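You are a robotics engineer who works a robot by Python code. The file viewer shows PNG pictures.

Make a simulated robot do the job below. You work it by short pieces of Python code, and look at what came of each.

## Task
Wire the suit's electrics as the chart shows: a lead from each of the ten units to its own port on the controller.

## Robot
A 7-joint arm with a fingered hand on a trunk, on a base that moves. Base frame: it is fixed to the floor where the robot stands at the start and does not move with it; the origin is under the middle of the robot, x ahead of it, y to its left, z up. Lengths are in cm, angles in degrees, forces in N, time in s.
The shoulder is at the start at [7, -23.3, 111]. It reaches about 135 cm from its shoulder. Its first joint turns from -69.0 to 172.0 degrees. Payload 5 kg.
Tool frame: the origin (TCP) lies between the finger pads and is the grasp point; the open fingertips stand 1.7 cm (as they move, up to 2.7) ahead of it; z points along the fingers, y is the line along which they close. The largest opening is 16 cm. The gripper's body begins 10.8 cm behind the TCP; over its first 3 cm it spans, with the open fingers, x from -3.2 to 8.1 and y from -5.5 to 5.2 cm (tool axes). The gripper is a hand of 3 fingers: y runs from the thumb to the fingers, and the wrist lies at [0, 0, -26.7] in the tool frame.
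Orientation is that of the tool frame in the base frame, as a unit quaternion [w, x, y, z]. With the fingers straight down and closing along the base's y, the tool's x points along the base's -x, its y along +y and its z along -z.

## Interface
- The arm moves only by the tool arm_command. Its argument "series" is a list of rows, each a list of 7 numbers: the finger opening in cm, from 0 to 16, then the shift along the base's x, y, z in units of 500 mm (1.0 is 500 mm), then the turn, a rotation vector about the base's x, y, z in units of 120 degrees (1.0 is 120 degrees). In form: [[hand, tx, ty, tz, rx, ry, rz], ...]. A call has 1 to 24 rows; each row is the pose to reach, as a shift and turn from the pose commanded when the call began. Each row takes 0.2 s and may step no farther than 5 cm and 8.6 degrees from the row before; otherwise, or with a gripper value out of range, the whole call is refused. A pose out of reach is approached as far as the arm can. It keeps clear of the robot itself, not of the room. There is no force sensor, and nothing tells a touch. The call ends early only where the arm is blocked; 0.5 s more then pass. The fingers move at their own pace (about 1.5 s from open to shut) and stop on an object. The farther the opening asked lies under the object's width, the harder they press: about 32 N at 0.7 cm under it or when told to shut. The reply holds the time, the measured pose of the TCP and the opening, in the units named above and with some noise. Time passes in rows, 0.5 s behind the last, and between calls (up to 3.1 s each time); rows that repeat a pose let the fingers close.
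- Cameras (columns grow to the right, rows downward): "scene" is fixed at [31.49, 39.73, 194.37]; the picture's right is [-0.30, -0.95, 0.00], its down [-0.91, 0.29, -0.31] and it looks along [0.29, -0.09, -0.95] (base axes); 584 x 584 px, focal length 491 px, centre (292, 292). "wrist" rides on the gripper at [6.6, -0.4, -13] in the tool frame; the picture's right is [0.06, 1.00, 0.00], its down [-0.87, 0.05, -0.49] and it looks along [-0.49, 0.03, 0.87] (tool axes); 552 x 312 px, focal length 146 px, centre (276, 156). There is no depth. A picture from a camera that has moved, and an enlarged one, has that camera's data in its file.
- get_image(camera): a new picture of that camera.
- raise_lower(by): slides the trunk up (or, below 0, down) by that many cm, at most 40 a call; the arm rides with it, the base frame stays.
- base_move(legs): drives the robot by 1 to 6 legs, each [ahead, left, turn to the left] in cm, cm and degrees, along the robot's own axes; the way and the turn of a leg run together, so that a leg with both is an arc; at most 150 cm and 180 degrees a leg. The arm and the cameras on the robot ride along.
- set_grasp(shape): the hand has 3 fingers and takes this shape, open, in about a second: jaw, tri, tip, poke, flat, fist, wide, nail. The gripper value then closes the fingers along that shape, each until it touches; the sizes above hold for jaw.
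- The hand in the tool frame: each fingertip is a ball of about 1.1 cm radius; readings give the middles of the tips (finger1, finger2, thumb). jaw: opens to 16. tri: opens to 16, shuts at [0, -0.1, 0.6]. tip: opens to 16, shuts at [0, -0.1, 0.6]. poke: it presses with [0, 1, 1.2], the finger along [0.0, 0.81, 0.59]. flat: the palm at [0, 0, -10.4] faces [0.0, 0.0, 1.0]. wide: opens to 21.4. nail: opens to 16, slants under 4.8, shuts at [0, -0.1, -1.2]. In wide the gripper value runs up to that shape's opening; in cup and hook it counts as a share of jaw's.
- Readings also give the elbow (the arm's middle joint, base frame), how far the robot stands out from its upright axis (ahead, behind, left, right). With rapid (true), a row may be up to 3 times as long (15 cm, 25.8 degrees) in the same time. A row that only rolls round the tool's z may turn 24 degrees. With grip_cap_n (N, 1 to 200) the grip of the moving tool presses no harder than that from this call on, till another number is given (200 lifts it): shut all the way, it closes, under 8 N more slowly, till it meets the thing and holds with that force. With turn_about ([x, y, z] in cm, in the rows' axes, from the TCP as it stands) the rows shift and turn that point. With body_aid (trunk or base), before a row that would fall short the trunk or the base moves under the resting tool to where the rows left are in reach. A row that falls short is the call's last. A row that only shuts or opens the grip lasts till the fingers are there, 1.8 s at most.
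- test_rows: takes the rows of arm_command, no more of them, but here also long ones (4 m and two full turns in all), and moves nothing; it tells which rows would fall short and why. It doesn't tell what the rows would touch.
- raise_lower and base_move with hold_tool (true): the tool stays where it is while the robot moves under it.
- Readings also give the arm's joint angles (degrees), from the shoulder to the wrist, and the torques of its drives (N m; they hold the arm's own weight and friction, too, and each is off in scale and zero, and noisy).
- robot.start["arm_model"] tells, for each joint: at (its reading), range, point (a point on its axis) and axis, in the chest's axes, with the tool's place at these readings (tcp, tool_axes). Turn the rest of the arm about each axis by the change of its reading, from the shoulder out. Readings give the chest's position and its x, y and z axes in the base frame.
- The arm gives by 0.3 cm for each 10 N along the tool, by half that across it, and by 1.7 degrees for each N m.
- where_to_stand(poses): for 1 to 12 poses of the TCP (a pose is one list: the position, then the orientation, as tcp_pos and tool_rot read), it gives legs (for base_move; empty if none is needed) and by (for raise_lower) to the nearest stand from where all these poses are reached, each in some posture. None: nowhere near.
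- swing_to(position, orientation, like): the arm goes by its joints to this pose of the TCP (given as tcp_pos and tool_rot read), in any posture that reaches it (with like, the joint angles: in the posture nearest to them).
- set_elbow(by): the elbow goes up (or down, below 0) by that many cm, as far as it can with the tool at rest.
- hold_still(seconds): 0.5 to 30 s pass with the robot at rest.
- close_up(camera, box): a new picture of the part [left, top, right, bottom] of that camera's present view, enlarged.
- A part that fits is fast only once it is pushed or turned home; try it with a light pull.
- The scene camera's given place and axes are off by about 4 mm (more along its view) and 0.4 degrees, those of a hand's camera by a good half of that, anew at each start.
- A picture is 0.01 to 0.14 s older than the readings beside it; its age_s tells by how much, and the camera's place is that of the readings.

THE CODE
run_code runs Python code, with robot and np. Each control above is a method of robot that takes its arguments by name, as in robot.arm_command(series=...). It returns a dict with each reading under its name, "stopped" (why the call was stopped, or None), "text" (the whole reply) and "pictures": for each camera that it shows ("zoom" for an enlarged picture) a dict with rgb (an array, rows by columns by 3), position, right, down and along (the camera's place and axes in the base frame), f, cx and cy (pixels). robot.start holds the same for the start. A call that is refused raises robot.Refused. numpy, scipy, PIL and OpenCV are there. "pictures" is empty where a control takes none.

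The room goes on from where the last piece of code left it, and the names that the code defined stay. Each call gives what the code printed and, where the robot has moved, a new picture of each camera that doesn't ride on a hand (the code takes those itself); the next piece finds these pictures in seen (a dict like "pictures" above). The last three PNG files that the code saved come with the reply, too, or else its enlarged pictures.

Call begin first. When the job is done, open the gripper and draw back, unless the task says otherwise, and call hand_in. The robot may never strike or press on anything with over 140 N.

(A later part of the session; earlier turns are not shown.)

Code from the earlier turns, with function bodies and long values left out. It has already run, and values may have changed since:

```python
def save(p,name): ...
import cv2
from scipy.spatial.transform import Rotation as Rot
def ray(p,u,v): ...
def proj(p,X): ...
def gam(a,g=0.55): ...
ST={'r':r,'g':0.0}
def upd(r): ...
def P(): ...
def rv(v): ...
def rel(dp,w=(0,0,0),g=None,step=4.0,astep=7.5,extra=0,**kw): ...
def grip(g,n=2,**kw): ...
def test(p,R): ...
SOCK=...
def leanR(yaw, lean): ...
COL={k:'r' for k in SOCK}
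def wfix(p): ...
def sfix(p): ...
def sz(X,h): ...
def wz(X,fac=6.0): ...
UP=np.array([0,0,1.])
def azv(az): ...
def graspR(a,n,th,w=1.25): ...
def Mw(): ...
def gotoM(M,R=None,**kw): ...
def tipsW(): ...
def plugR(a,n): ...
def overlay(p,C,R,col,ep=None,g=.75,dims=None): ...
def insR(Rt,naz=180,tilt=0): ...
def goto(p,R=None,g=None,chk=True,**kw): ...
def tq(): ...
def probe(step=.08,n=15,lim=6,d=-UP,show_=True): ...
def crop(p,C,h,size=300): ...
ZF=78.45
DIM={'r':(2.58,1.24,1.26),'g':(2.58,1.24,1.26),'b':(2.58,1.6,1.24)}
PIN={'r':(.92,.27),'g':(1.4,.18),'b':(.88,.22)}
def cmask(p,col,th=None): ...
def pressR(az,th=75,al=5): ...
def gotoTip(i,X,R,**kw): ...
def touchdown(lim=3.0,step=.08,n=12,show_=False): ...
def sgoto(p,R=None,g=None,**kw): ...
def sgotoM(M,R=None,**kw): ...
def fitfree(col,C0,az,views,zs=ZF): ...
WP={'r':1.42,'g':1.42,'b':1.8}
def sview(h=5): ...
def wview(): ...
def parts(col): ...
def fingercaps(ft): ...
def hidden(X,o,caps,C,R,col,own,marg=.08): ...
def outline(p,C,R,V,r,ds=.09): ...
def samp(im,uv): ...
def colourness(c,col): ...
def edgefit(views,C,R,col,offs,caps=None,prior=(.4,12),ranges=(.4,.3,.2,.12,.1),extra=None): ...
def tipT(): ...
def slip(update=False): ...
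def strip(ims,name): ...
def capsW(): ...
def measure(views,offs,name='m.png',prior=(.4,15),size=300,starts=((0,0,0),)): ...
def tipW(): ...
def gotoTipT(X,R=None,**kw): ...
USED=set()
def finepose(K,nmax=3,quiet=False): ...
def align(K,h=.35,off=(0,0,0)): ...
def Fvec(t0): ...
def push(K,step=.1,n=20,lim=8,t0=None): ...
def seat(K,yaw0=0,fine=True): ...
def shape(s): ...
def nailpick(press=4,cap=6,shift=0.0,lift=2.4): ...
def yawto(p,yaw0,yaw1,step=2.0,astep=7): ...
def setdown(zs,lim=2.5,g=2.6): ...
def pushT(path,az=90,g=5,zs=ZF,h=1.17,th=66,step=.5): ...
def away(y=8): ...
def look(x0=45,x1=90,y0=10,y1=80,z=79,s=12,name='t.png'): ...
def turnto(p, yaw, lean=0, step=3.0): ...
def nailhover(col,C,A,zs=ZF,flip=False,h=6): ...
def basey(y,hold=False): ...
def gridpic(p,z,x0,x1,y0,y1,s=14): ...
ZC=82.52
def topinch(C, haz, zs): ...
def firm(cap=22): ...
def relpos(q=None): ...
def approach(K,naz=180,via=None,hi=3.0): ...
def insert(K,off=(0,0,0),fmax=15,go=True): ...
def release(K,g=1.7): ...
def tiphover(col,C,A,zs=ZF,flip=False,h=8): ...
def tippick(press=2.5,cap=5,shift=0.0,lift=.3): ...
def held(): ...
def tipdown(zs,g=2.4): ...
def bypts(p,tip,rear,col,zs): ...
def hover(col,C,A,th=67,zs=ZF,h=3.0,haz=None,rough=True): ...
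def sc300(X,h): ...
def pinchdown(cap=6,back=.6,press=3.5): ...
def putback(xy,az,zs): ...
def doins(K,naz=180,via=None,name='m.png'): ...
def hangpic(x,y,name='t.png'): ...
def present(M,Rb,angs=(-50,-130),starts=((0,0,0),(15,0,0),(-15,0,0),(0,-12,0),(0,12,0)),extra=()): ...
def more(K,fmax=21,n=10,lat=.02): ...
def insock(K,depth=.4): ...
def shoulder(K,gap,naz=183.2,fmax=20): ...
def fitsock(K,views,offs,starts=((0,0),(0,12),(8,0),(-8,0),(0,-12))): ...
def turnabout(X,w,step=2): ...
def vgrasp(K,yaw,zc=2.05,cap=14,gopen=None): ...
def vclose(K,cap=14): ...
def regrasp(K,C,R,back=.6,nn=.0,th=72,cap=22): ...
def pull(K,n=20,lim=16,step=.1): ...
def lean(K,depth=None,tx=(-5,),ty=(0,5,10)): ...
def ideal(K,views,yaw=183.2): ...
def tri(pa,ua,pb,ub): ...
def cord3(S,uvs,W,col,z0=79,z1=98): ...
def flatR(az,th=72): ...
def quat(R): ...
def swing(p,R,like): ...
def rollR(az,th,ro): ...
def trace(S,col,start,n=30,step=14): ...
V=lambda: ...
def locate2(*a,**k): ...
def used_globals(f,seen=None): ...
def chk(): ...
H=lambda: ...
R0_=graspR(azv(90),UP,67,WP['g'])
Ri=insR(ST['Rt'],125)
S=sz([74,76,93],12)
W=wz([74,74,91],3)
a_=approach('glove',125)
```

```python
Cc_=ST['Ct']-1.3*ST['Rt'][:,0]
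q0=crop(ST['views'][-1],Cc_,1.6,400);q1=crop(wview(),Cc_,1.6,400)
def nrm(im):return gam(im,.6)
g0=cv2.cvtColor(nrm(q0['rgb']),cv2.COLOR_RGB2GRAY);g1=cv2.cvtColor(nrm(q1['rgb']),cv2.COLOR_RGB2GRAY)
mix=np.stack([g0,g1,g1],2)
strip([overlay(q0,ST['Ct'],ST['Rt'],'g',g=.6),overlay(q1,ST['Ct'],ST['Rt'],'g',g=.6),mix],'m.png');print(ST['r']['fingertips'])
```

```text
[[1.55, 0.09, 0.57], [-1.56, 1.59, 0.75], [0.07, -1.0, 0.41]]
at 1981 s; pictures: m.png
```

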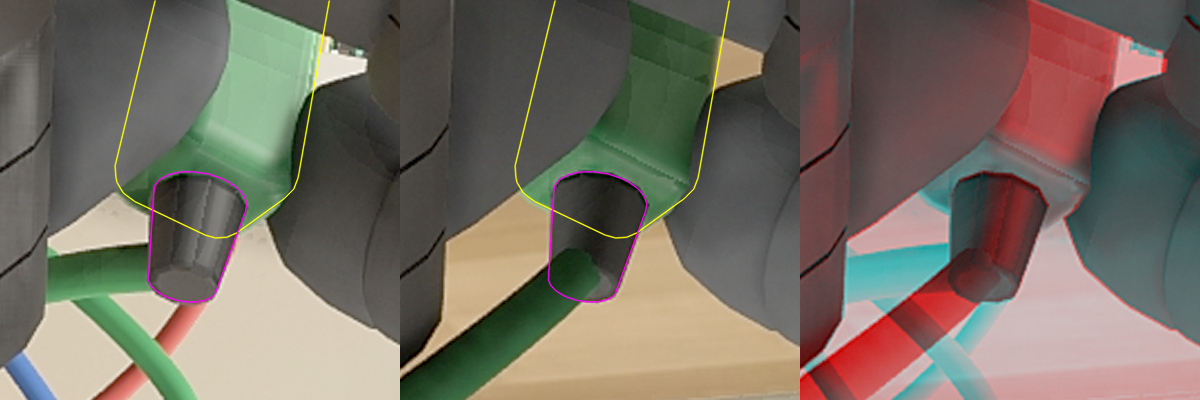

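```python
measure(ST['views'],[.05,.05,.015],name=None)
def inhand():
    col=ST['col'];ft=np.array(ST['r']['fingertips']);Mm=ft[1:].mean(0);lm=ST['Rt'].T@(Mm-ST['Ct']);ex=lambda C,R:(R.T@(Mm-C)-lm)/.05;o=[]
    X=ST['Ct']+.2*ST['Rt'][:,0];qs=[crop(ST['views'][-1],X,3.0,300),crop(wview(),X,3.0,300)]
    for q in qs:
        C,R,x,pics,sd=edgefit([q],ST['Ct'],ST['Rt'],col,[.01],[fingercaps(ft)],(.3,5),ranges=(.3,.2,.1),extra=ex);o.append((C,R))
    dR=o[1][1]@o[0][1].T;C=o[1][0]+dR@(ST['Ct']-o[0][0]);R=dR@ST['Rt'];d=C+R[:,0]*(DIM[col][0]/2+PIN[col][0])-tipT()
    print('in-hand change',(Rot.from_matrix(dR).as_rotvec(degrees=True)@ST['Rt']).round(1),'tip',d@ST['Rt']);ST['upd']=(C,R)
    Cc=ST['Ct']-1.0*ST['Rt'][:,0];g=[cv2.cvtColor(gam(crop(q,Cc,1.8,300)['rgb'],.6),cv2.COLOR_RGB2GRAY) for q in qs]
    return d,[overlay(qs[1],ST['Ct'],ST['Rt'],col),np.stack([g[0],g[1],g[1]],2)]
def approach(K,naz=180,via=None,hi=3.0):
    chk();Ri=insR(ST['Rt'],naz);X=SOCK[K]+[0,0,hi+3]
    if via is not None: gotoTipT(via,Ri,step=2,astep=6)
    t=test(X-Ri@tipT(),Ri)
    if 'every row' not in t: raise RuntimeError(t[:300])
    gotoTipT(X,Ri,step=2,astep=6);gotoTipT(SOCK[K]+[0,0,1.2],Ri,step=1.5)
    d,ims=inhand();return ims
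def useupd(K,naz):
    ST['Ct'],ST['Rt']=ST['upd'];gotoTipT(SOCK[K]+[0,0,1.0],insR(ST['Rt'],naz))
gotoTipT(SOCK['glove']+[0,0,1.0],insR(ST['Rt'],125));d,ims=inhand()
st=insert('glove');strip(ims+[ST['ins']],'m.png')
```

```text
tip [0.09 0.53 3.84] moved [-0.16 -0.16  0.03] axis [0.4  0.11 0.91] turn [2. 3. 1.] offs [-0.03 -0.03  0.04 -0.02  0.   -0.  ] sd [0.04 0.02 0.04 2.4  0.34 0.66] 
 in plug frame (a,b,n): G [0.23 1.46 2.2 ] F [-0.66 -1.39  0.47] T [-0.62  1.68  0.58]
in-hand change [ 1.  -0.2  1.3] tip [0.02 0.1  0.01]
 fine ['mic'] [ 0.   -0.08  0.04] cost 1.3
 err [ 0.21 -0.01 -0.59]
 fine ['mic'] [-0.   -0.02  0.01] cost 0.1
 err [-0.01  0.03 -0.1 ]
-0.08:-0 -0.03:2 0.08:1 0.24:1 0.31:2 (s0.04) 0.40:3 0.54:4 (s0.05) 0.55:5 0.62:4 (s0.07) 0.72:5 0.74:5 (s0.07) 0.83:6 0.86:8 (s0.11) 0.97:9 (s0.12) 1.05:10 (s0.14) 1.08:11 (s0.14) 1.10:13 (s0.15) 1.12:14 (s0.17) 1.50:10 (s0.15) 1.52:12 (s0.15) 1.53:12 (s0.15) 1.54:15 (s0.17) 1.45:17 (s0.19) | home F [-3.2 -0.5 17.3] [[1.45, 0.04, 0.5], [-1.56, 1.59, 0.75], [-0.1, -0.78, 0.34]]
at 1995 s; pictures: scene, m.png
```

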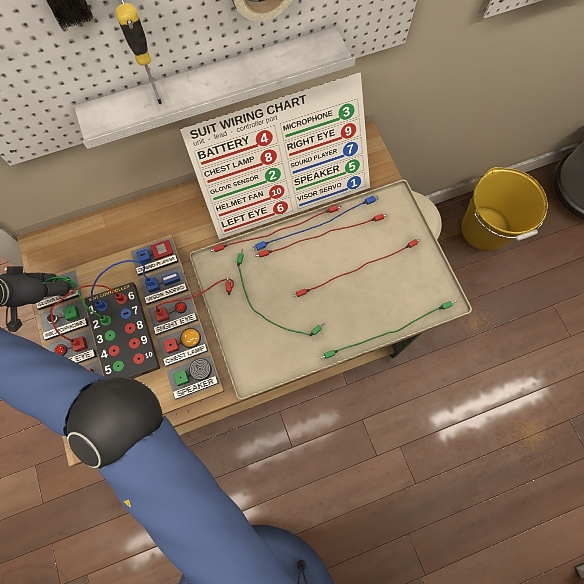

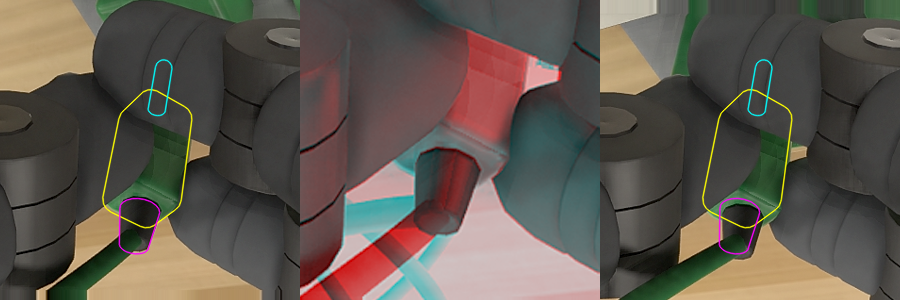

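```python
p=release('glove');w1=wz(SOCK['glove']+[0,0,1.5],6);save(robot.get_image(camera='wrist')['pictures']['wrist'],'w.png')
S=sz(SOCK['glove']+[0,0,1.5],6)
strip([p]+[cv2.resize(i_,(300,300)) for i_ in ideal('glove',[w1,S],125)],'m.png')
```

```text
seat glove gap -0.10 +- 0.03 xy [-0. -0.] tilt [-0. -0.]
at 2000 s; pictures: scene, w.png, m.png
```

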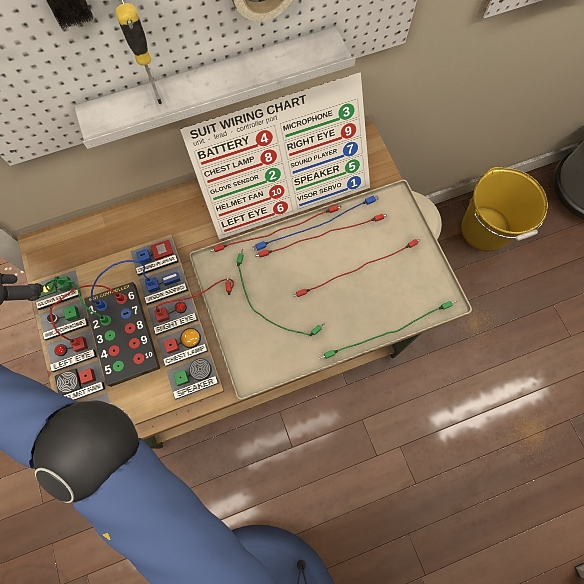

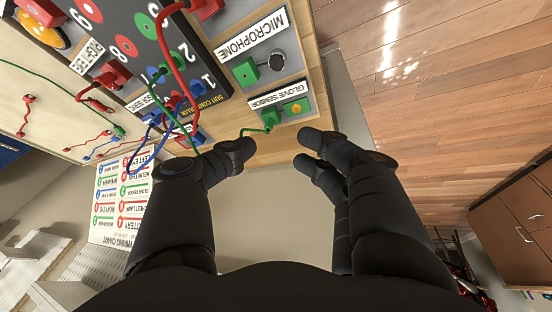

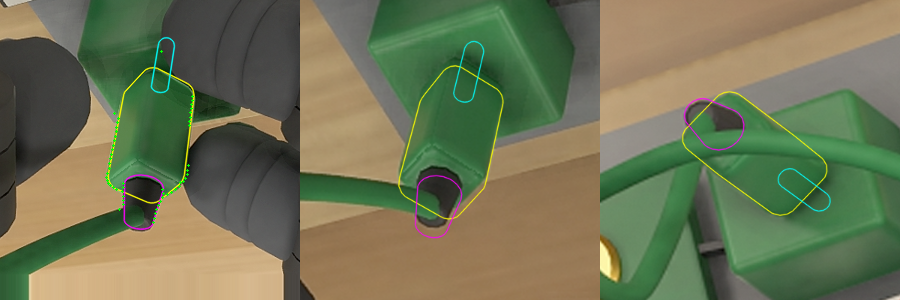

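```python
rel([-3,1,9],step=2);turnto([60,70,108],180,10,step=4);turnto([56,40,104],180,10,step=4);basey(48)
swing([56,24,100],leanR(150,0),[125,30,-120,100,-70,25,110]);print(ST['r']['joint angles'])
C,A=nailhover('g',[56,25.5],-68,flip=True)
strip([ST['loc'],cv2.resize(ST['wide']['rgb'],(531,300))],'m.png');print(ST['r']['joint angles'])
```

```text
[141.0, 36.6, -126.3, 108.1, -76.2, 36.1, 93.6]
plug g [56.04 25.85 79.12] az -66.3 roll -3 err 0.021
[128.6, 38.2, -125.2, 113.5, -70.2, 23.3, 138.3]
at 2017 s; pictures: scene, m.png
```

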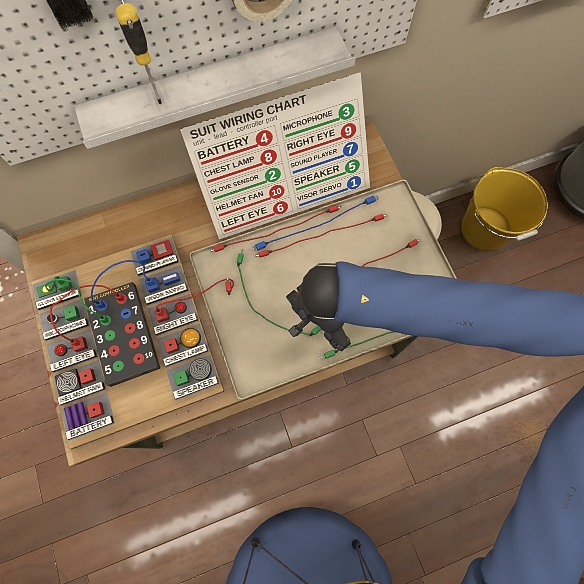

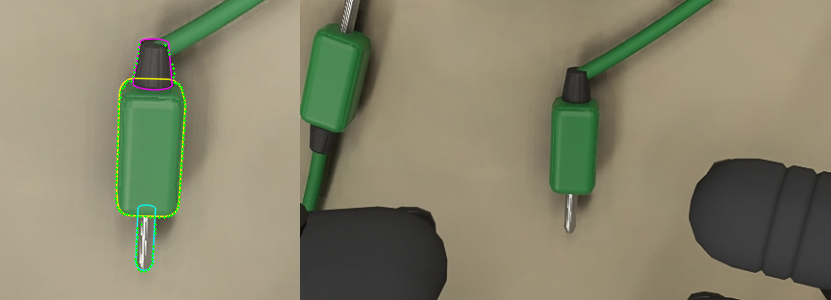

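```python
a=nailpick(press=3);grip(0,2,grip_cap_n=8);rel([1,.5,6],step=1.5);b=held();strip([a,b],'m.png');print(ST['r']['fingertips'])
assert ST['r']['grip_width']>.7
yawto([62,30,98],113.7,140,step=1.5);yawto([68,33,108],140,165,step=1.5);yawto([70,34,116],165,180,step=1.2)
upd(robot.hold_still(seconds=2));save(robot.get_image(camera='wrist')['pictures']['wrist'],'w.png')
```

```text
nail [(77.76, 1.3), (77.73, 4.3)] tips over floor [1.12 1.09 1.15] width 1.11 1.05
[[1.51, 1.42, -1.18], [-1.47, 1.39, -1.12], [-0.05, -1.73, -1.31]]
at 2036 s; pictures: scene, m.png, w.png
```

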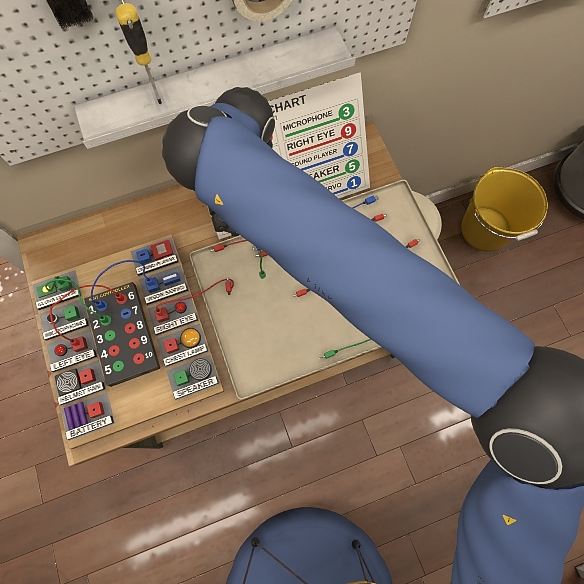

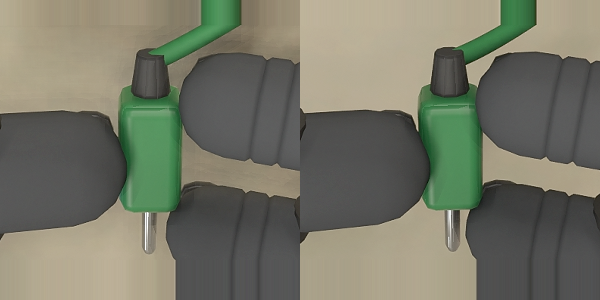

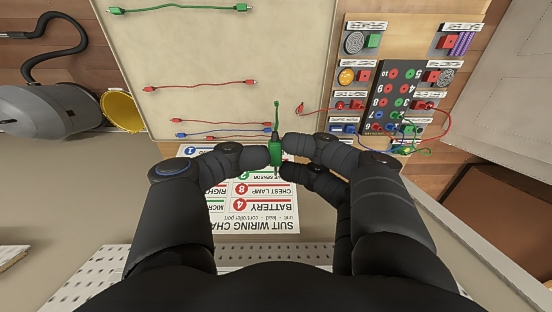

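```python
W=wfix(robot.get_image(camera='wrist')['pictures']['wrist']);S=sfix(robot.get_image(camera='scene')['pictures']['scene'])
X,e=tri(W,(276,104),S,(262,275));print(X,e,X-P())
yawto([65,40.5,115],180,268,step=.7,astep=4);basey(62,hold=True)
sgoto([65,40.5,112.6],leanR(268,0),step=.7);upd(robot.hold_still(seconds=1.5));hangpic(65,40);print(P())
```

```text
[70.73 34.56 86.18] 0.0706865857374753 [  0.6    0.55 -29.88]
[ 64.91  40.65 112.43]
at 2051 s; pictures: scene, t.png
```

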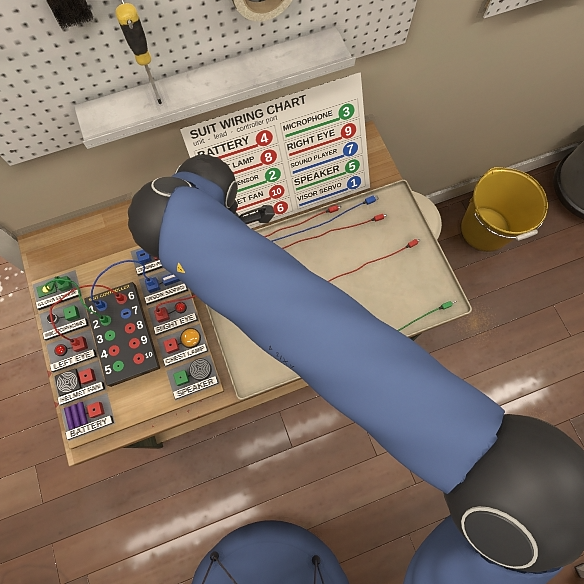

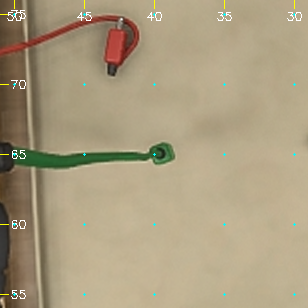

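```python
Rq=leanR(268,0);sgoto([65,38.6,112.4],Rq,step=.4);upd(robot.hold_still(seconds=1));sgoto([65,39.5,110.9],Rq,step=.4)
for p_ in ([64.8,46,109],[64.5,54,104],[64,62,96.5],[63.5,68,89],[63.2,69.8,85]):sgoto(p_,Rq,step=1.1)
save(robot.get_image(camera='wrist')['pictures']['wrist'],'w.png');strip([held()],'m.png')
```

```text
at 2065 s; pictures: scene, w.png, m.png
```

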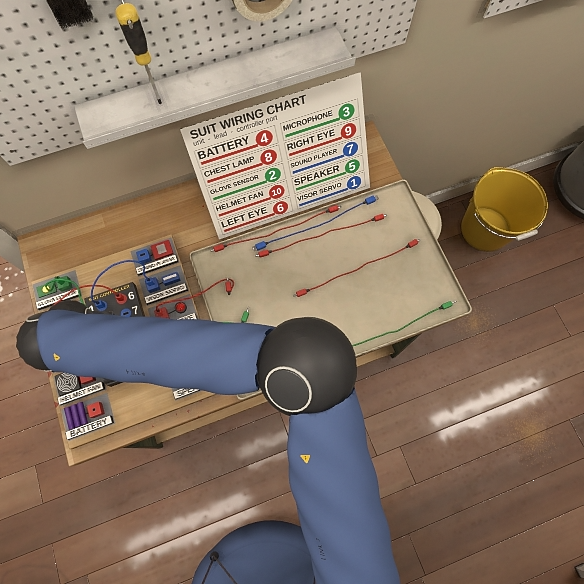

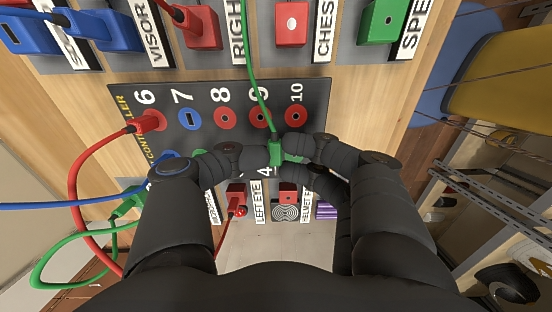

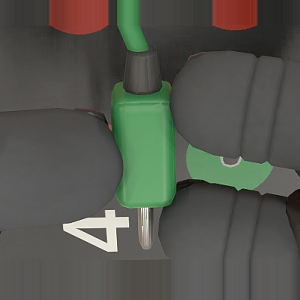

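```python
setdown(ZC);rel([0,-2,6],step=2);away(15);look(42,94,25,92,z=81,s=14)
```

```text
down [(81.69, 1.9), (81.68, 6.1)] tips z [83.51 83.41 83.65]
at 2080 s; pictures: scene, t.png
```

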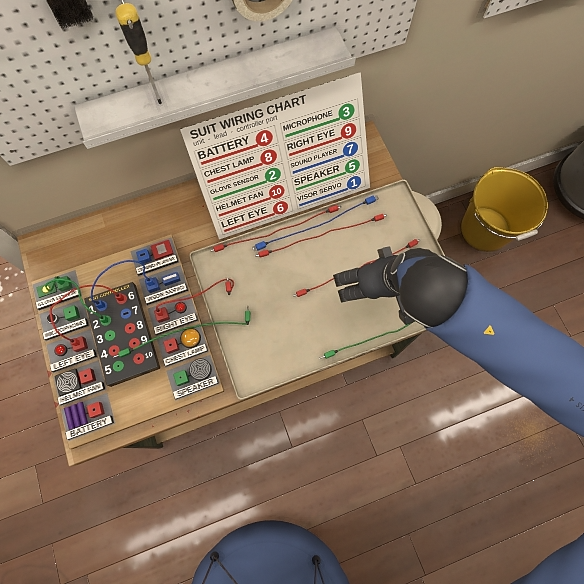

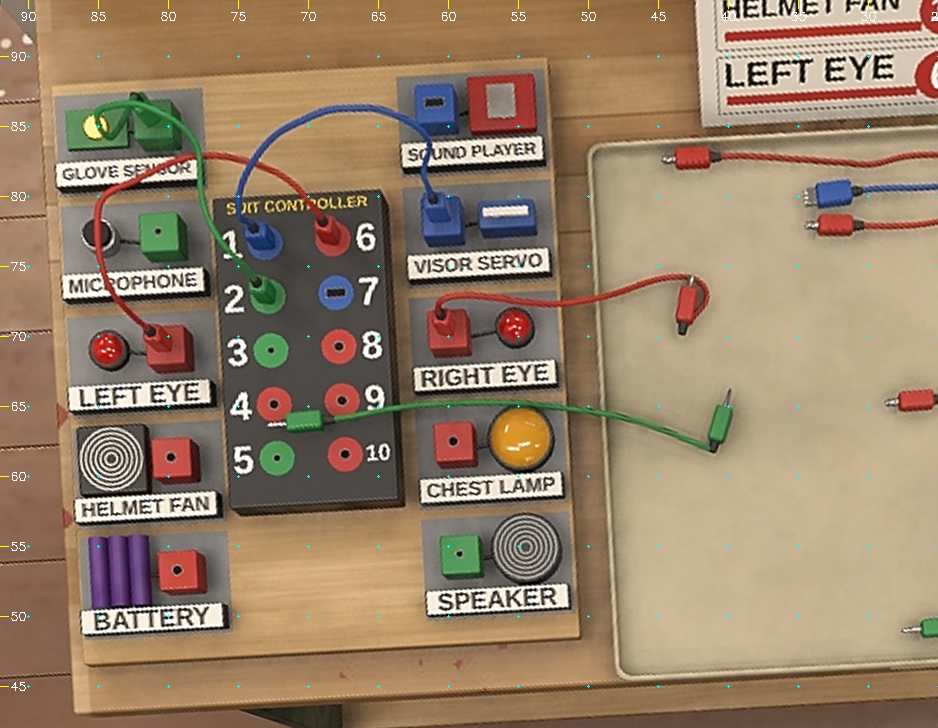

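```python
S=sz([63.4,70,83.1],8);C,A=locate2('g',[63.4,70],92,ZC,p=S);l=ST['loc']
topinch(C,A,ZC);C,A=hover('g',C,A,zs=ZC,rough=False);l2=ST['loc'];print(ST['r']['joint angles'])
pinchdown(back=.6);strip([l,l2,ST['pre'],H()],'m.png')
```

```text
plug g [63.23 69.6  83.18] az 93.5 roll 3 err 0.030
plug g [63.34 69.59 83.18] az 95.4 roll 2 err 0.027
[89.2, 44.1, -90.7, 105.4, -25.4, 26.4, 140.0]
corr [0.16 0.01] floor [(83.64, 3.2), (83.64, 5.3)] M [63.26 68.82 83.62] now [63.37 68.98 83.44] tips z [83.49 83.66] [[1.56, 0.82, 0.43], [-1.52, 1.59, 0.58], [0.01, -1.24, 0.37]]
at 2100 s; pictures: scene, m.png
```

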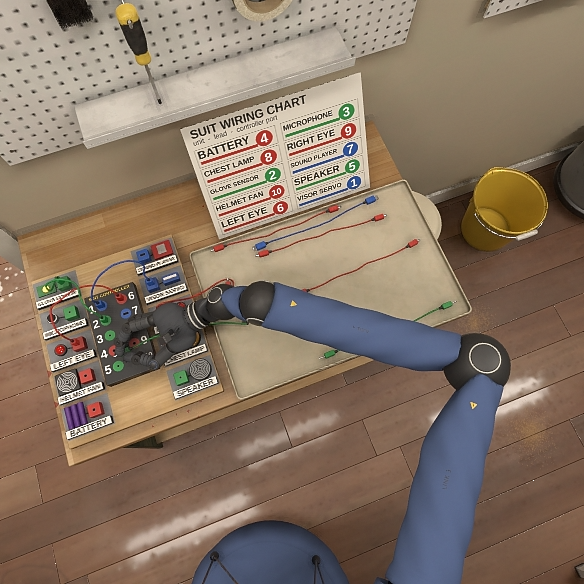

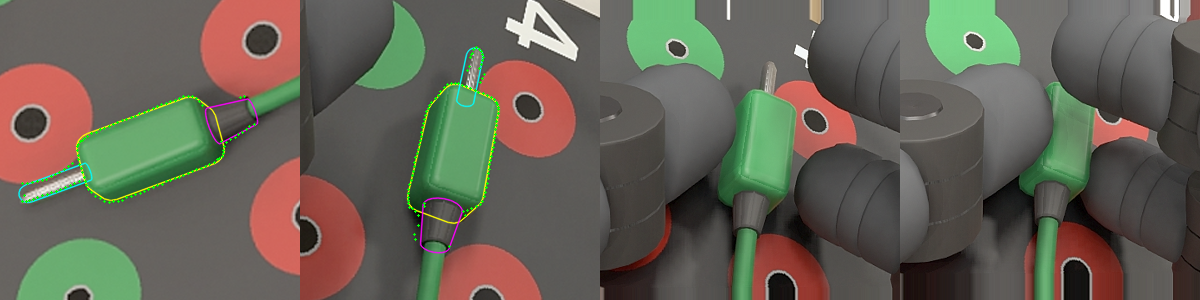

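```python
firm();rel([-1,-4,7],step=1.5)
pics=present(np.array([61.5,63,94.3]),R0_,angs=(-65,-125));strip(pics,'m.png')
```

```text
held [[1.52, 0.45, 0.41], [-1.57, 1.63, 0.72], [0.02, -1.09, 0.42]]
tip [0.2  0.4  3.79] moved [ 0.07 -0.01  0.02] axis [0.4  0.1  0.91] turn [ 4. -1.  3.] offs [-0.04 -0.    0.02 -0.01  0.    0.  ] sd [0.03 0.02 0.04 2.7  0.4  0.65] 
 in plug frame (a,b,n): G [0.05 1.12 2.37] F [-0.7  -1.36  0.41] T [-0.59  1.59  0.51]
at 2112 s; pictures: scene, m.png
```

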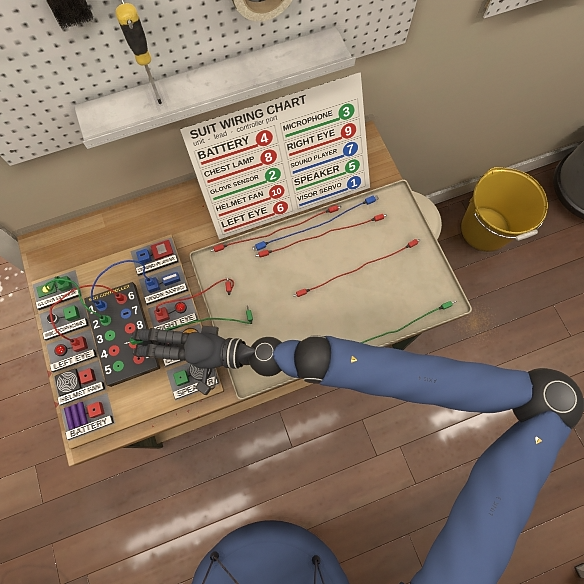

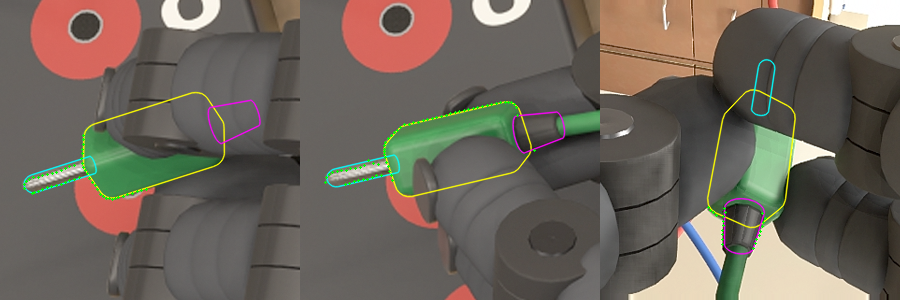

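```python
a_=approach('3',172,via=[64,66,87],hi=-.8);strip(a_,'m.png');save(robot.get_image(camera='wrist')['pictures']['wrist'],'w.png');print(ST['r']['joint angles'])
```

```text
in-hand change [ 1.4 -0.5  0.4] tip [0.03 0.06 0.03]
[120.5, 12.0, -109.6, 101.0, -67.8, 2.3, 67.9]
at 2118 s; pictures: scene, m.png, w.png
```

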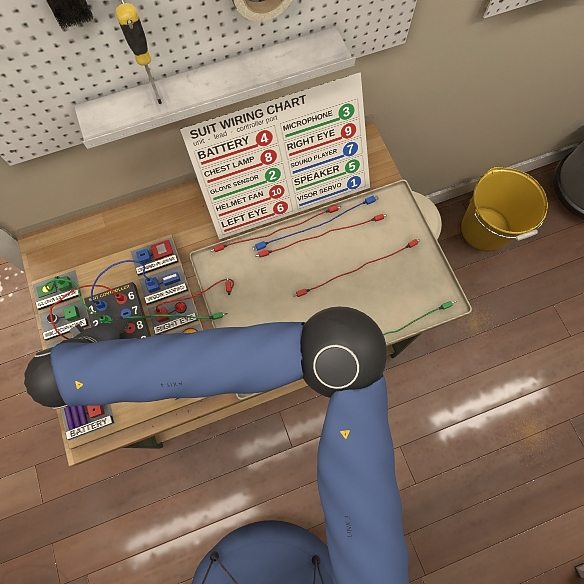

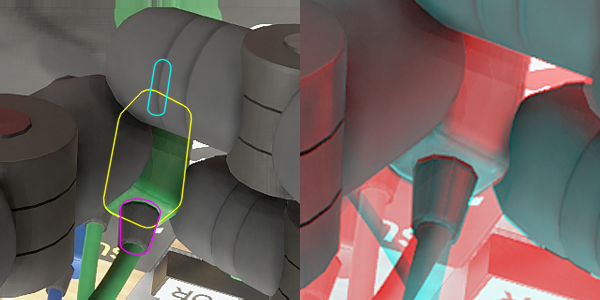

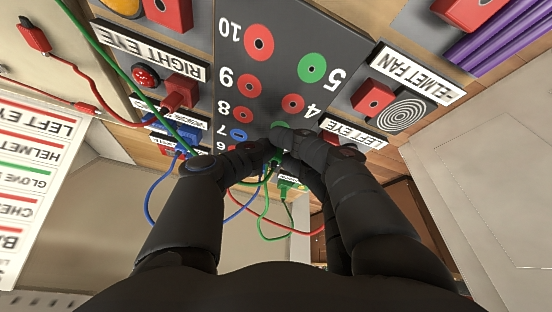

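```python
st=insert('3');ims=[ST['ins']]
if st=='home':
    ims.append(release('3'));w1=wz(SOCK['3']+[0,0,1.5],6);ims.append(cv2.resize(ideal('3',[w1],172)[0],(300,300)))
strip(ims,'m.png');save(robot.get_image(camera='wrist')['pictures']['wrist'],'w.png')
```

```text
fine ['4', '8', '9', '5', '10', 'fan'] [ 0.01 -0.09 -0.01] cost 1.6
 err [-0.04  0.01 -0.85]
 fine ['4', '8', '9', '5', '10', 'fan'] [ 0.04 -0.03  0.02] cost 0.6
 err [-0.04  0.08 -0.11]
-0.14:1 -0.15:-0 -0.01:2 0.08:4 0.13:7 0.13:5 0.16:11 0.18:9 0.15:13 0.76:3 0.82:4 (s0.08) 0.81:7 0.89:7 (s0.17) 0.89:9 (s0.17) 0.93:11 (s0.18) 0.91:13 (s0.19) 0.92:14 (s0.19) 1.15:17 (s0.22) | stuck F [-3.6 -4.4 17.5] [[1.43, 0.0, 0.33], [-1.52, 1.57, 0.63], [-0.01, -0.94, 0.38]]
at 2132 s; pictures: scene, m.png, w.png
```

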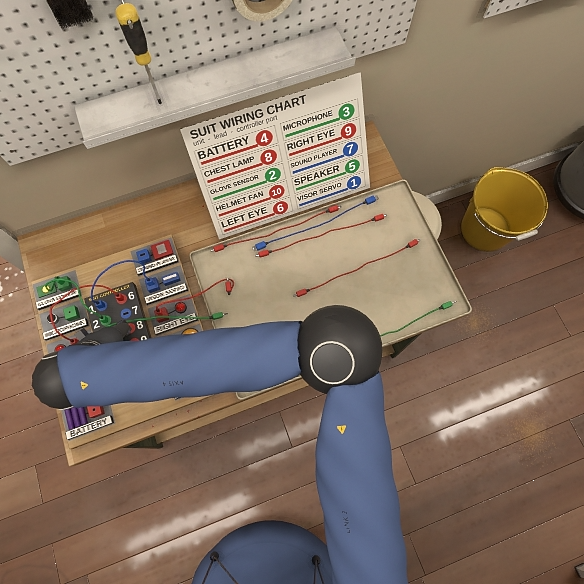

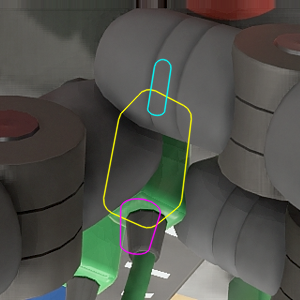

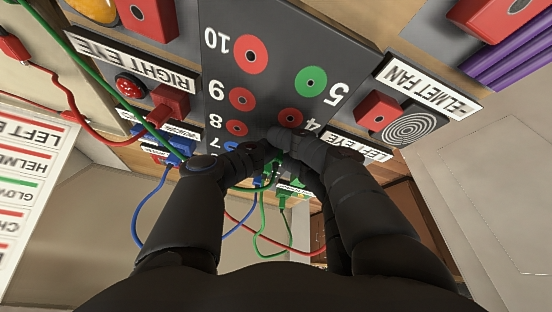

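```python
st=more('3',fmax=22);strip([ST['ins']],'m.png')
```

```text
1.28:16(s0.15,-2,-3) 1.33:16(s0.15,-1,-2) 1.38:16(s0.24,-1,-2) 1.35:18(s0.26,-2,-1) 1.54:18(s0.29,1,-1) 1.54:18(s0.35,-1,-1) 1.56:20(s0.35,-1,-1) 1.57:22(s0.36,-0,2) 1.63:24(s0.36,-1,0) stuck [[1.51, -0.01, 0.29], [-1.48, 1.51, 0.72], [-0.01, -0.94, 0.38]]
at 2136 s; pictures: scene, m.png
```

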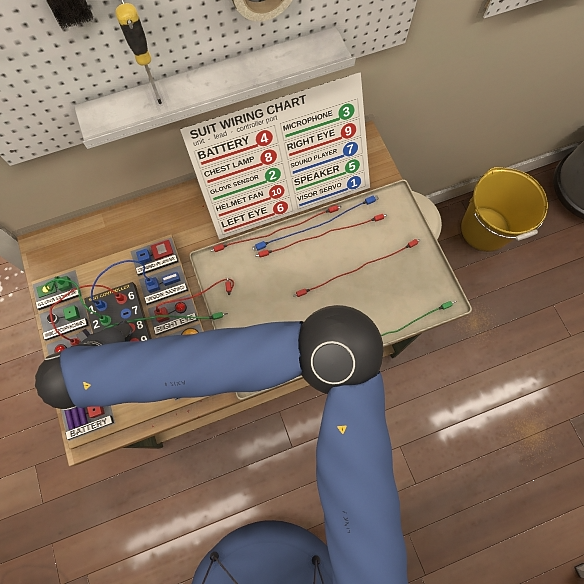

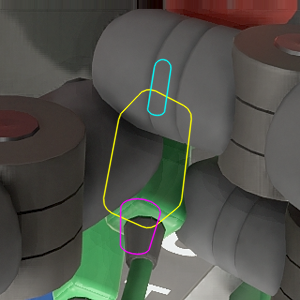

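```python
rel([0,0,.6],step=.3);grip(1.7,3);USED.add('3')
a=seat('3',yaw0=-8);b=lean('3',depth=1.35,tx=(0,),ty=(0,));strip([a,b],'m.png')
```

```text
seat 3 gap 0.14 +- 0.04 xy [ 0.02 -0.05] tilt [-0.3  1.2]
lean xy [ 3.1 -0.6] yaw 171.2 F [-2.7 -7.2 18.7] [[-1.49, 2.02, 0.61], [-0.01, -1.96, 0.46]]
at 2138 s; pictures: scene, m.png
```

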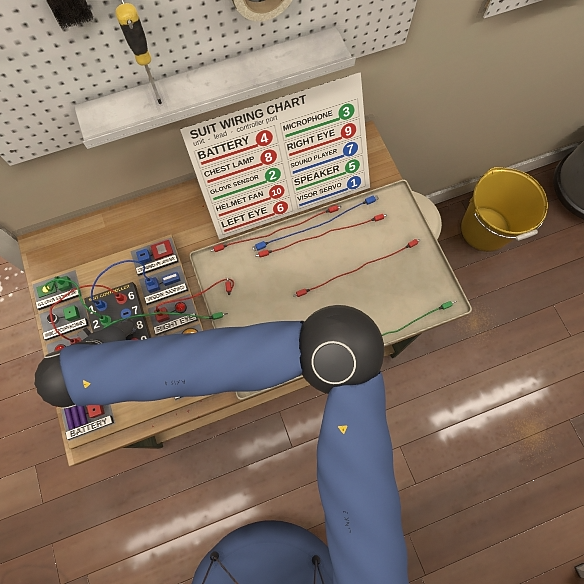

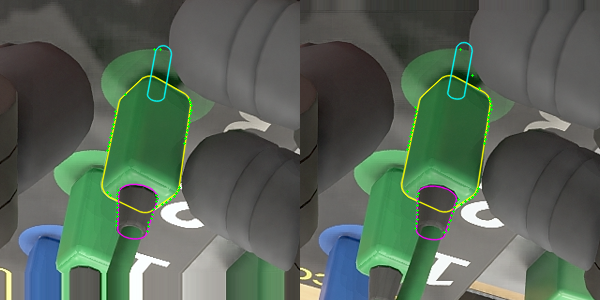

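```python
K='3';print(tipsW()-SOCK[K]);rel([0,0,.9],step=.3);Pa,Ra=finepose(K,quiet=True);ft=Pa+np.array(ST['r']['fingertips'])@Ra.T-SOCK[K];print(ft)
mid=ft[1:].mean(0);e=np.array([-.15,0,.24+1.29+.8])-mid;rel(e);print(e)
t0=tq();grip(0,4,grip_cap_n=8);grip(0,3,grip_cap_n=24);print(Fvec(t0).round(1),tipsW()-SOCK[K]);rel([0,0,-.08]);t0=tq();ST['t0']=t0;log_=[]
for i in range(14):
    rel([0,0,-.1]);f=Fvec(t0);log_.append('%.2f:%.0f(%.0f,%.0f)'%(Mw()[2]-SOCK[K][2],f[2],f[0],f[1]))
    if f[2]>19:break
print(' '.join(log_),tipsW()-SOCK[K]);strip([lean('3',depth=1.4,tx=(0,),ty=(0,))],'m.png')
```

```text
[[-3.07  0.08  1.12]
 [-0.66  1.65  2.03]
 [-0.63 -2.6   1.97]]
[[-3.5   1.72  1.27]
 [-0.59  1.54  3.02]
 [-0.63 -2.52  2.83]]
[ 0.46  0.49 -0.6 ]
[ 6.4 -1.4 -9.9] [[-2.38 -0.65  1.51]
 [-0.02  1.45  2.14]
 [-0.54 -1.31  2.1 ]]
1.90:2(-1,-1) 1.84:1(-0,-0) 1.82:4(-1,-1) 1.83:6(-1,-1) 1.79:8(-1,-2) 1.75:10(0,-2) 1.73:11(-1,-2) 1.68:12(-2,-4) 1.64:13(-3,-5) 1.43:14(0,-3) 1.42:16(-2,-5) 1.39:17(-2,-3) 1.34:20(1,-3) [[-2.4  -0.8   1.03]
 [ 0.13  1.47  1.5 ]
 [-0.52 -1.28  1.54]]
lean xy [0.3 1.6] yaw 173.7 F [ 0.5 -2.7 19.6] [[-1.55, 1.21, 0.64], [-0.08, -1.16, 0.17]]
at 2148 s; pictures: scene, m.png
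```

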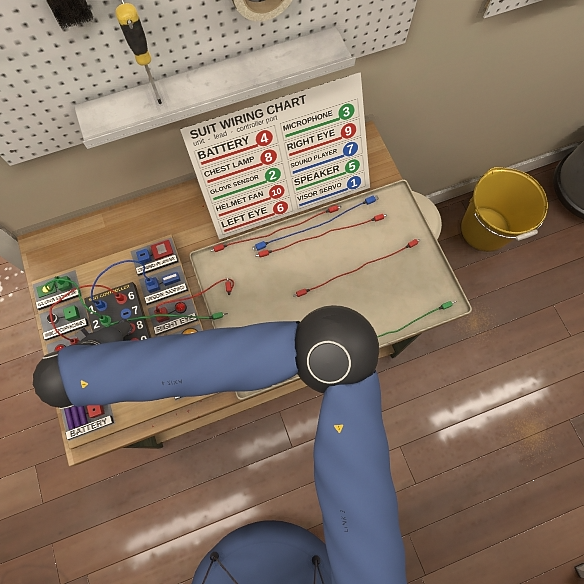

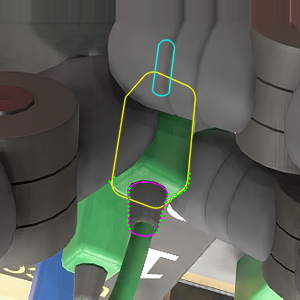

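```python
rel([0,0,.7],step=.35);grip(1.7,3);rel([0,0,.4])
a=seat('3',yaw0=-8);b=lean('3',depth=1.4,tx=(0,),ty=(0,));strip([a,b],'m.png');print(tipsW()-SOCK['3'])
```

```text
seat 3 gap -0.01 +- 0.04 xy [-0.  0.] tilt [ 0.1 -0.3]
lean xy [-1.8 -0.1] yaw 169.4 F [ -1.4 -10.5  14.6] [[-1.5, 1.98, 0.67], [0.03, -2.03, 0.54]]
[[-2.77  0.62  1.11]
 [-0.2   1.92  2.08]
 [-0.19 -2.37  1.99]]
at 2151 s; pictures: scene, m.png
```

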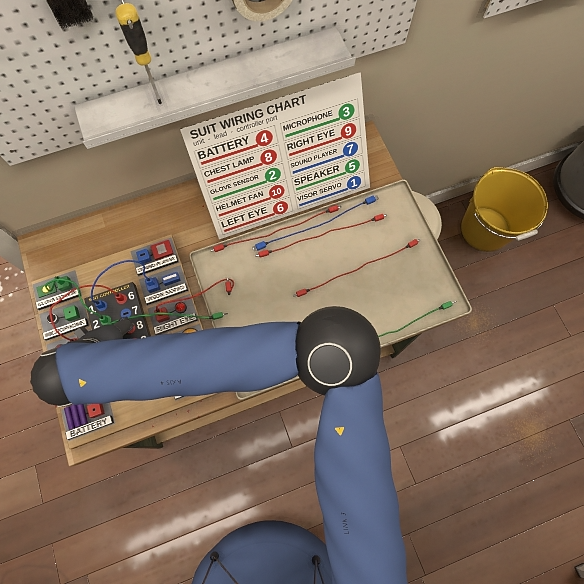

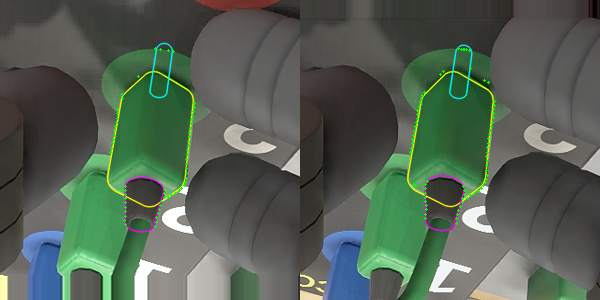

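```python
def repress(K,naz=180,back=.7,th=79,fmax=19,pullN=10,gap=0.0,cap=24):
    col=COL[K];Rp=plugR(-UP,azv(naz));C=SOCK[K]+[0,0,DIM[col][0]/2+gap];Rh=graspR(-UP,azv(naz),th,WP[col]-.3);M=C+UP*back;MQ=np.array([-.75,.13,.52])
    goto(M+UP*.3-Rh@MQ,Rh,g=DIM[col][1]+.5,step=.6,astep=4)
    for i in range(2):
        Pa,Ra=finepose(K,quiet=True);e=M-(Pa+Ra@MQ);rel(e*(1 if i==0 else .7))
    ST['Ct']=Rh.T@(C-M)+MQ;ST['Rt']=Rh.T@Rp;ST['col']=col
    t0=tq();grip(0,4,grip_cap_n=8);grip(0,3,grip_cap_n=cap);print('F',Fvec(t0).round(1),(tipsW()-SOCK[K]).round(2).tolist())
    def run(d,lim,n):
        rel([0,0,d*.8]);t0=tq();r0=relpos()[0];lg=[]
        for i in range(n):
            rel([0,0,d]);f=Fvec(t0);lg.append('%.2f:%.0f'%(Mw()[2]-SOCK[K][2],f[2]))
            if abs(f[2])>lim:break
        print(' '.join(lg),'slip %.2f'%(r0-relpos()[0]),'F',f.round(1));return len(lg)
    n1=run(-.1,fmax,14);ims=[lean(K,depth=PIN[col][0],tx=(0,),ty=(0,))] if 't0' in ST else []
    if pullN:
        rel([0,0,.1*n1*.9]);n2=run(.1,pullN,10);ims.append(lean(K,depth=PIN[col][0],tx=(0,),ty=(0,)));rel([0,0,-.1*n2*.9]);n1=run(-.1,fmax-3,12)
    rel([0,0,.1*n1*.8]);grip(DIM[col][1]+.5,3);ims.append(seat(K,yaw0=naz-180));return ims
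rel([0,0,.5]);ims=repress('3',172);strip(ims,'m.png')
```

```text
F [-1.6 -1.1 -1.5] [[-2.82, 1.01, 1.1], [0.02, 1.5, 1.56], [-0.57, -1.35, 1.73]]
1.59:-1 1.57:4 1.56:7 1.56:5 1.59:9 1.58:12 1.57:14 1.55:16 1.55:16 1.56:18 1.56:18 1.55:22 slip 0.16 F [ 2.3  0.8 22. ]
lean xy [-0.7  3.9] yaw 174.9 F [-1.2  7.5 21.5] [[-1.52, 1.4, 0.57], [-0.01, -1.14, 0.36]]
1.58:0 1.50:-4 1.51:-5 1.53:-9 1.66:-10 1.78:-10 1.80:-10 slip 0.00 F [  2.4  -5.6 -10.1]
lean xy [0.1 1.7] yaw 179.1 F [  0.7   4.  -13.3] [[-1.53, 1.61, 0.76], [0.0, -1.05, 0.38]]
1.56:4 1.54:6 1.52:8 1.51:9 1.44:11 1.40:12 1.40:13 1.39:15 1.39:14 1.35:16 slip nan F [-0.  -2.6 16.5]
seat 3 gap -0.08 +- 0.04 xy [ 0.01 -0.02] tilt [-0.2  0.6]
at 2172 s; pictures: scene, m.png
```

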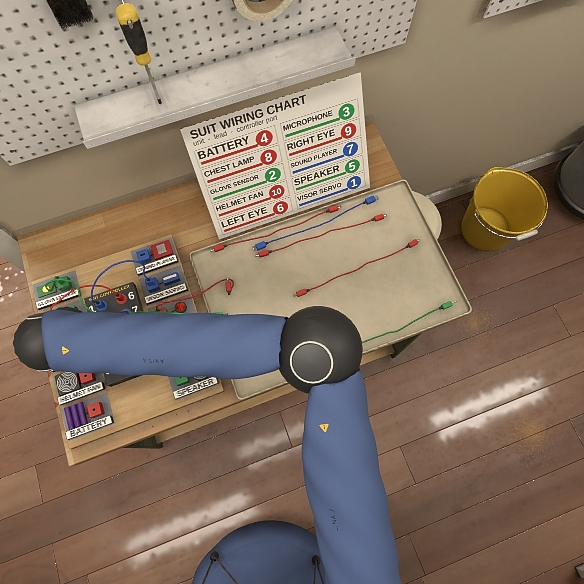

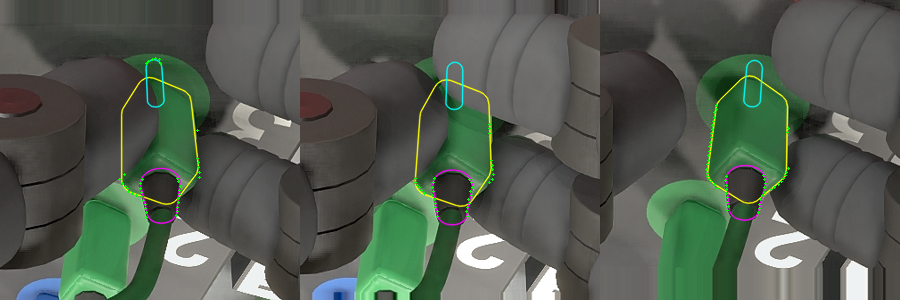

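```python
n=azv(172);rel(n*.5+UP*1.5,step=.7);rel(n*2+UP*3,step=1);rel(n*3+UP*5,g=4,step=2);w1=wz(SOCK['3']+[0,0,1.5],6)
away(15);look(42,94,25,92,z=81,s=14);S=sz([66,48,80],6);save(S,'w.png');strip(ideal('3',[w1,sz(SOCK['3']+[0,0,1.5],6)],175),'m.png')
```

```text
at 2179 s; pictures: scene, t.png, w.png, m.png
```

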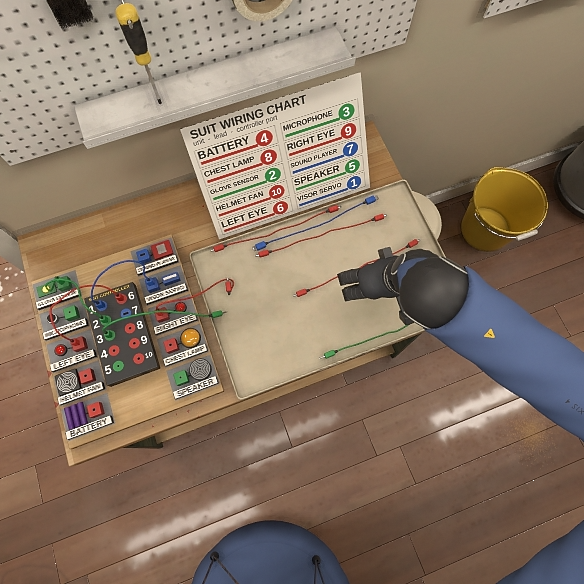

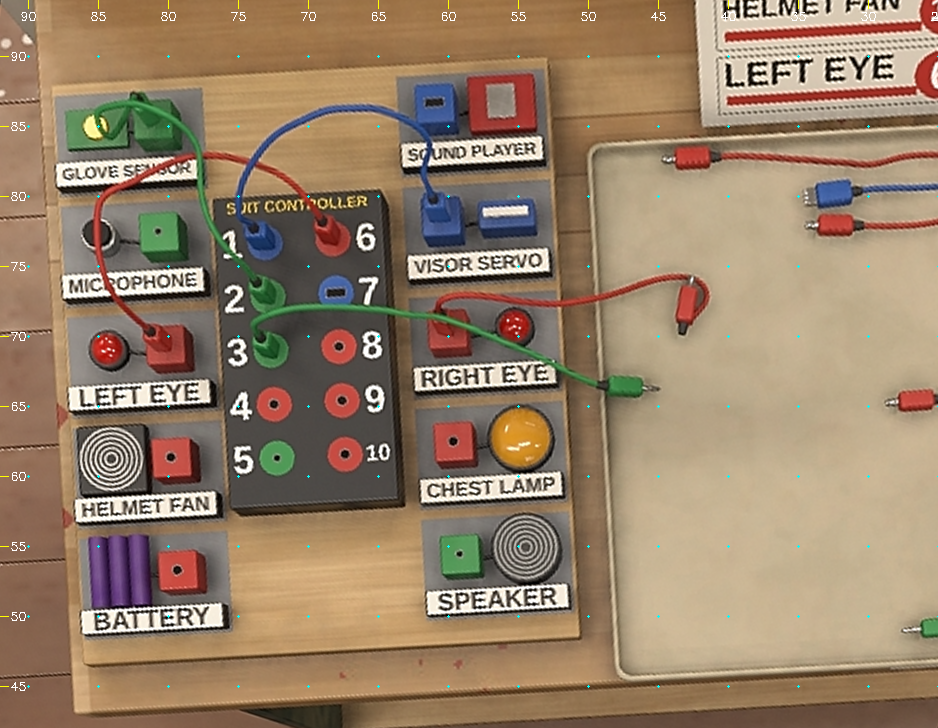

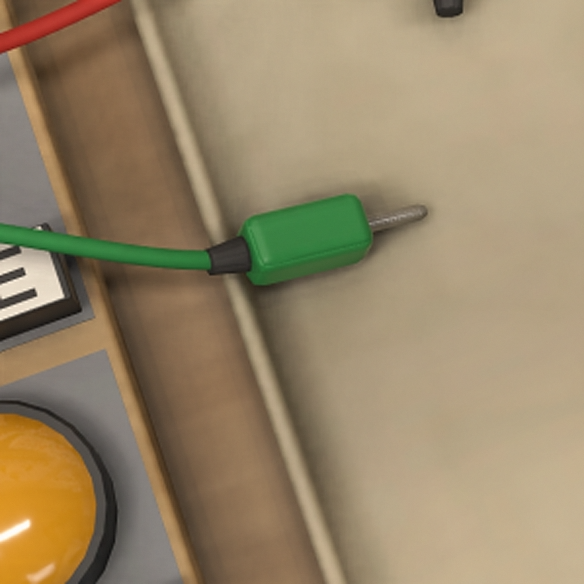

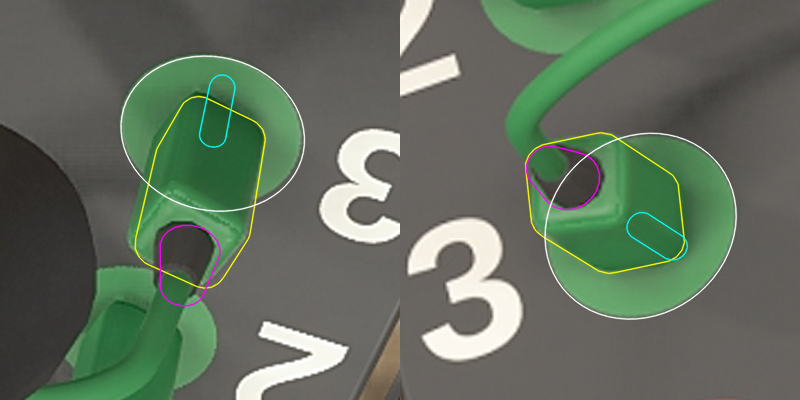

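```python
C,A=locate2('g',[66.5,47.3],-93,ZF+.12,p=S);A%=360;l=ST['loc']
shape('tip');grip(3.6,1);turnto([66,44,100],270,0,step=4)
def steepR(A,th=23): return rv(-4*azv(A)*-1)@graspR(azv(A),UP,th,1.42)
R=steepR(A);print(R.round(2));sgotoM([C[0],C[1]-1,ZF+11],R,step=2,astep=5);gotoM([C[0],C[1],ZF+4.5],R,step=1.5);print(ST['r']['joint angles'],tipsW())
w=wz(C,5);C,A=locate2('g',C,A,ZF+.12,p=w,rough=False);l2=ST['loc'];Cf,Rf=fitfree('g',C,A,[S,w])
strip([l,l2,ST['loc']],'m.png');save(robot.get_image(camera='wrist')['pictures']['wrist'],'w.png')
```

```text
plug g [66.91 47.5  79.21] az -93.8 roll 0 err 0.023
[[ 0.34 -0.94 -0.01]
 [-0.87 -0.31 -0.39]
 [ 0.36  0.14 -0.92]]
[130.6, 3.7, -142.3, 91.3, -68.5, 34.4, -41.3] [[65.16 44.68 83.89]
 [64.19 47.26 82.88]
 [70.28 48.02 82.73]]
plug g [66.86 47.44 79.4 ] az -81.7 roll -24 err 0.036
free fit [66.84 47.49 79.45] az,pitch,roll [-86.84  20.59  -0.52] cost 2.9
at 2188 s; pictures: scene, m.png, w.png
```

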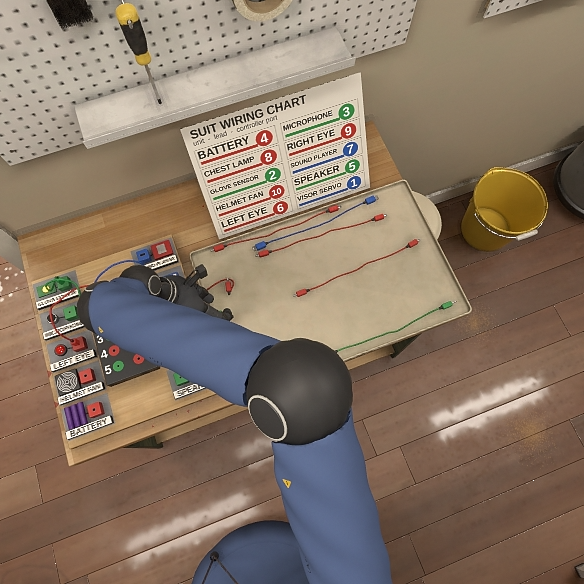

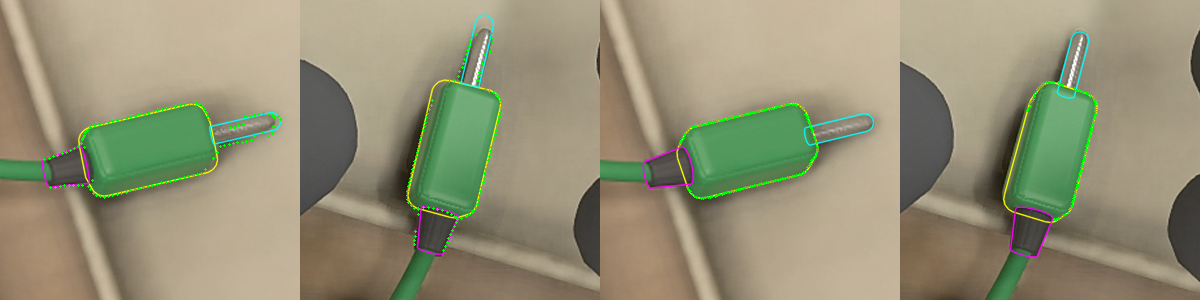

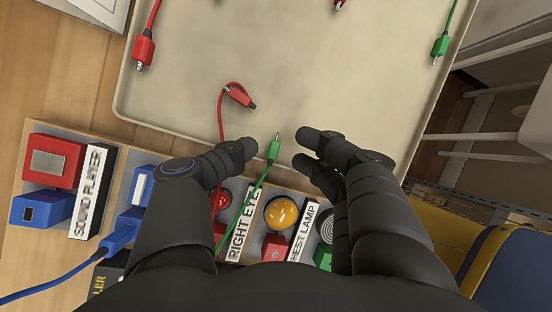

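```python
A=273;R=steepR(A,20);M=np.array([66.85,47.7,ZF+1.4])
gotoM(M+[0,-.3,1.6],R,g=2.4,step=.8);grip(1.8,2)
w=wz(M,6);Cf2,Rf2=fitfree('g',Cf,A,[w]);l=ST['loc']
o,dr=ray(w,*proj(w,Cf2));Cw=o+dr*(79.45-o[2])/dr[2];print(Cw)
M[:2]=(Cw-.2*azv(A))[:2];mid=tipsW()[1:].mean(0);rel((M-mid)*[.9,.9,0]+[0,0,-1.0],step=.4);o=probe(.1,12,2.5);print(tipsW()-[0,0,ZF],M)
strip([l,H()],'m.png')
```

```text
free fit [66.84 47.49 79.86] az,pitch,roll [-79.47 -16.46 -16.86] cost 1.7
[66.76 47.53 79.45]
[(80.38, 0.2), (80.37, 0.5), (80.32, 1.0), (80.22, 2.5), (80.1, 1.3), (80.02, 2.1), (79.97, 2.1), (79.9, 3.9)]
[[65.87 44.8   2.4 ]
 [64.56 47.37  1.41]
 [68.84 47.87  1.6 ]] [66.75 47.73 79.85]
at 2198 s; pictures: scene, m.png
```

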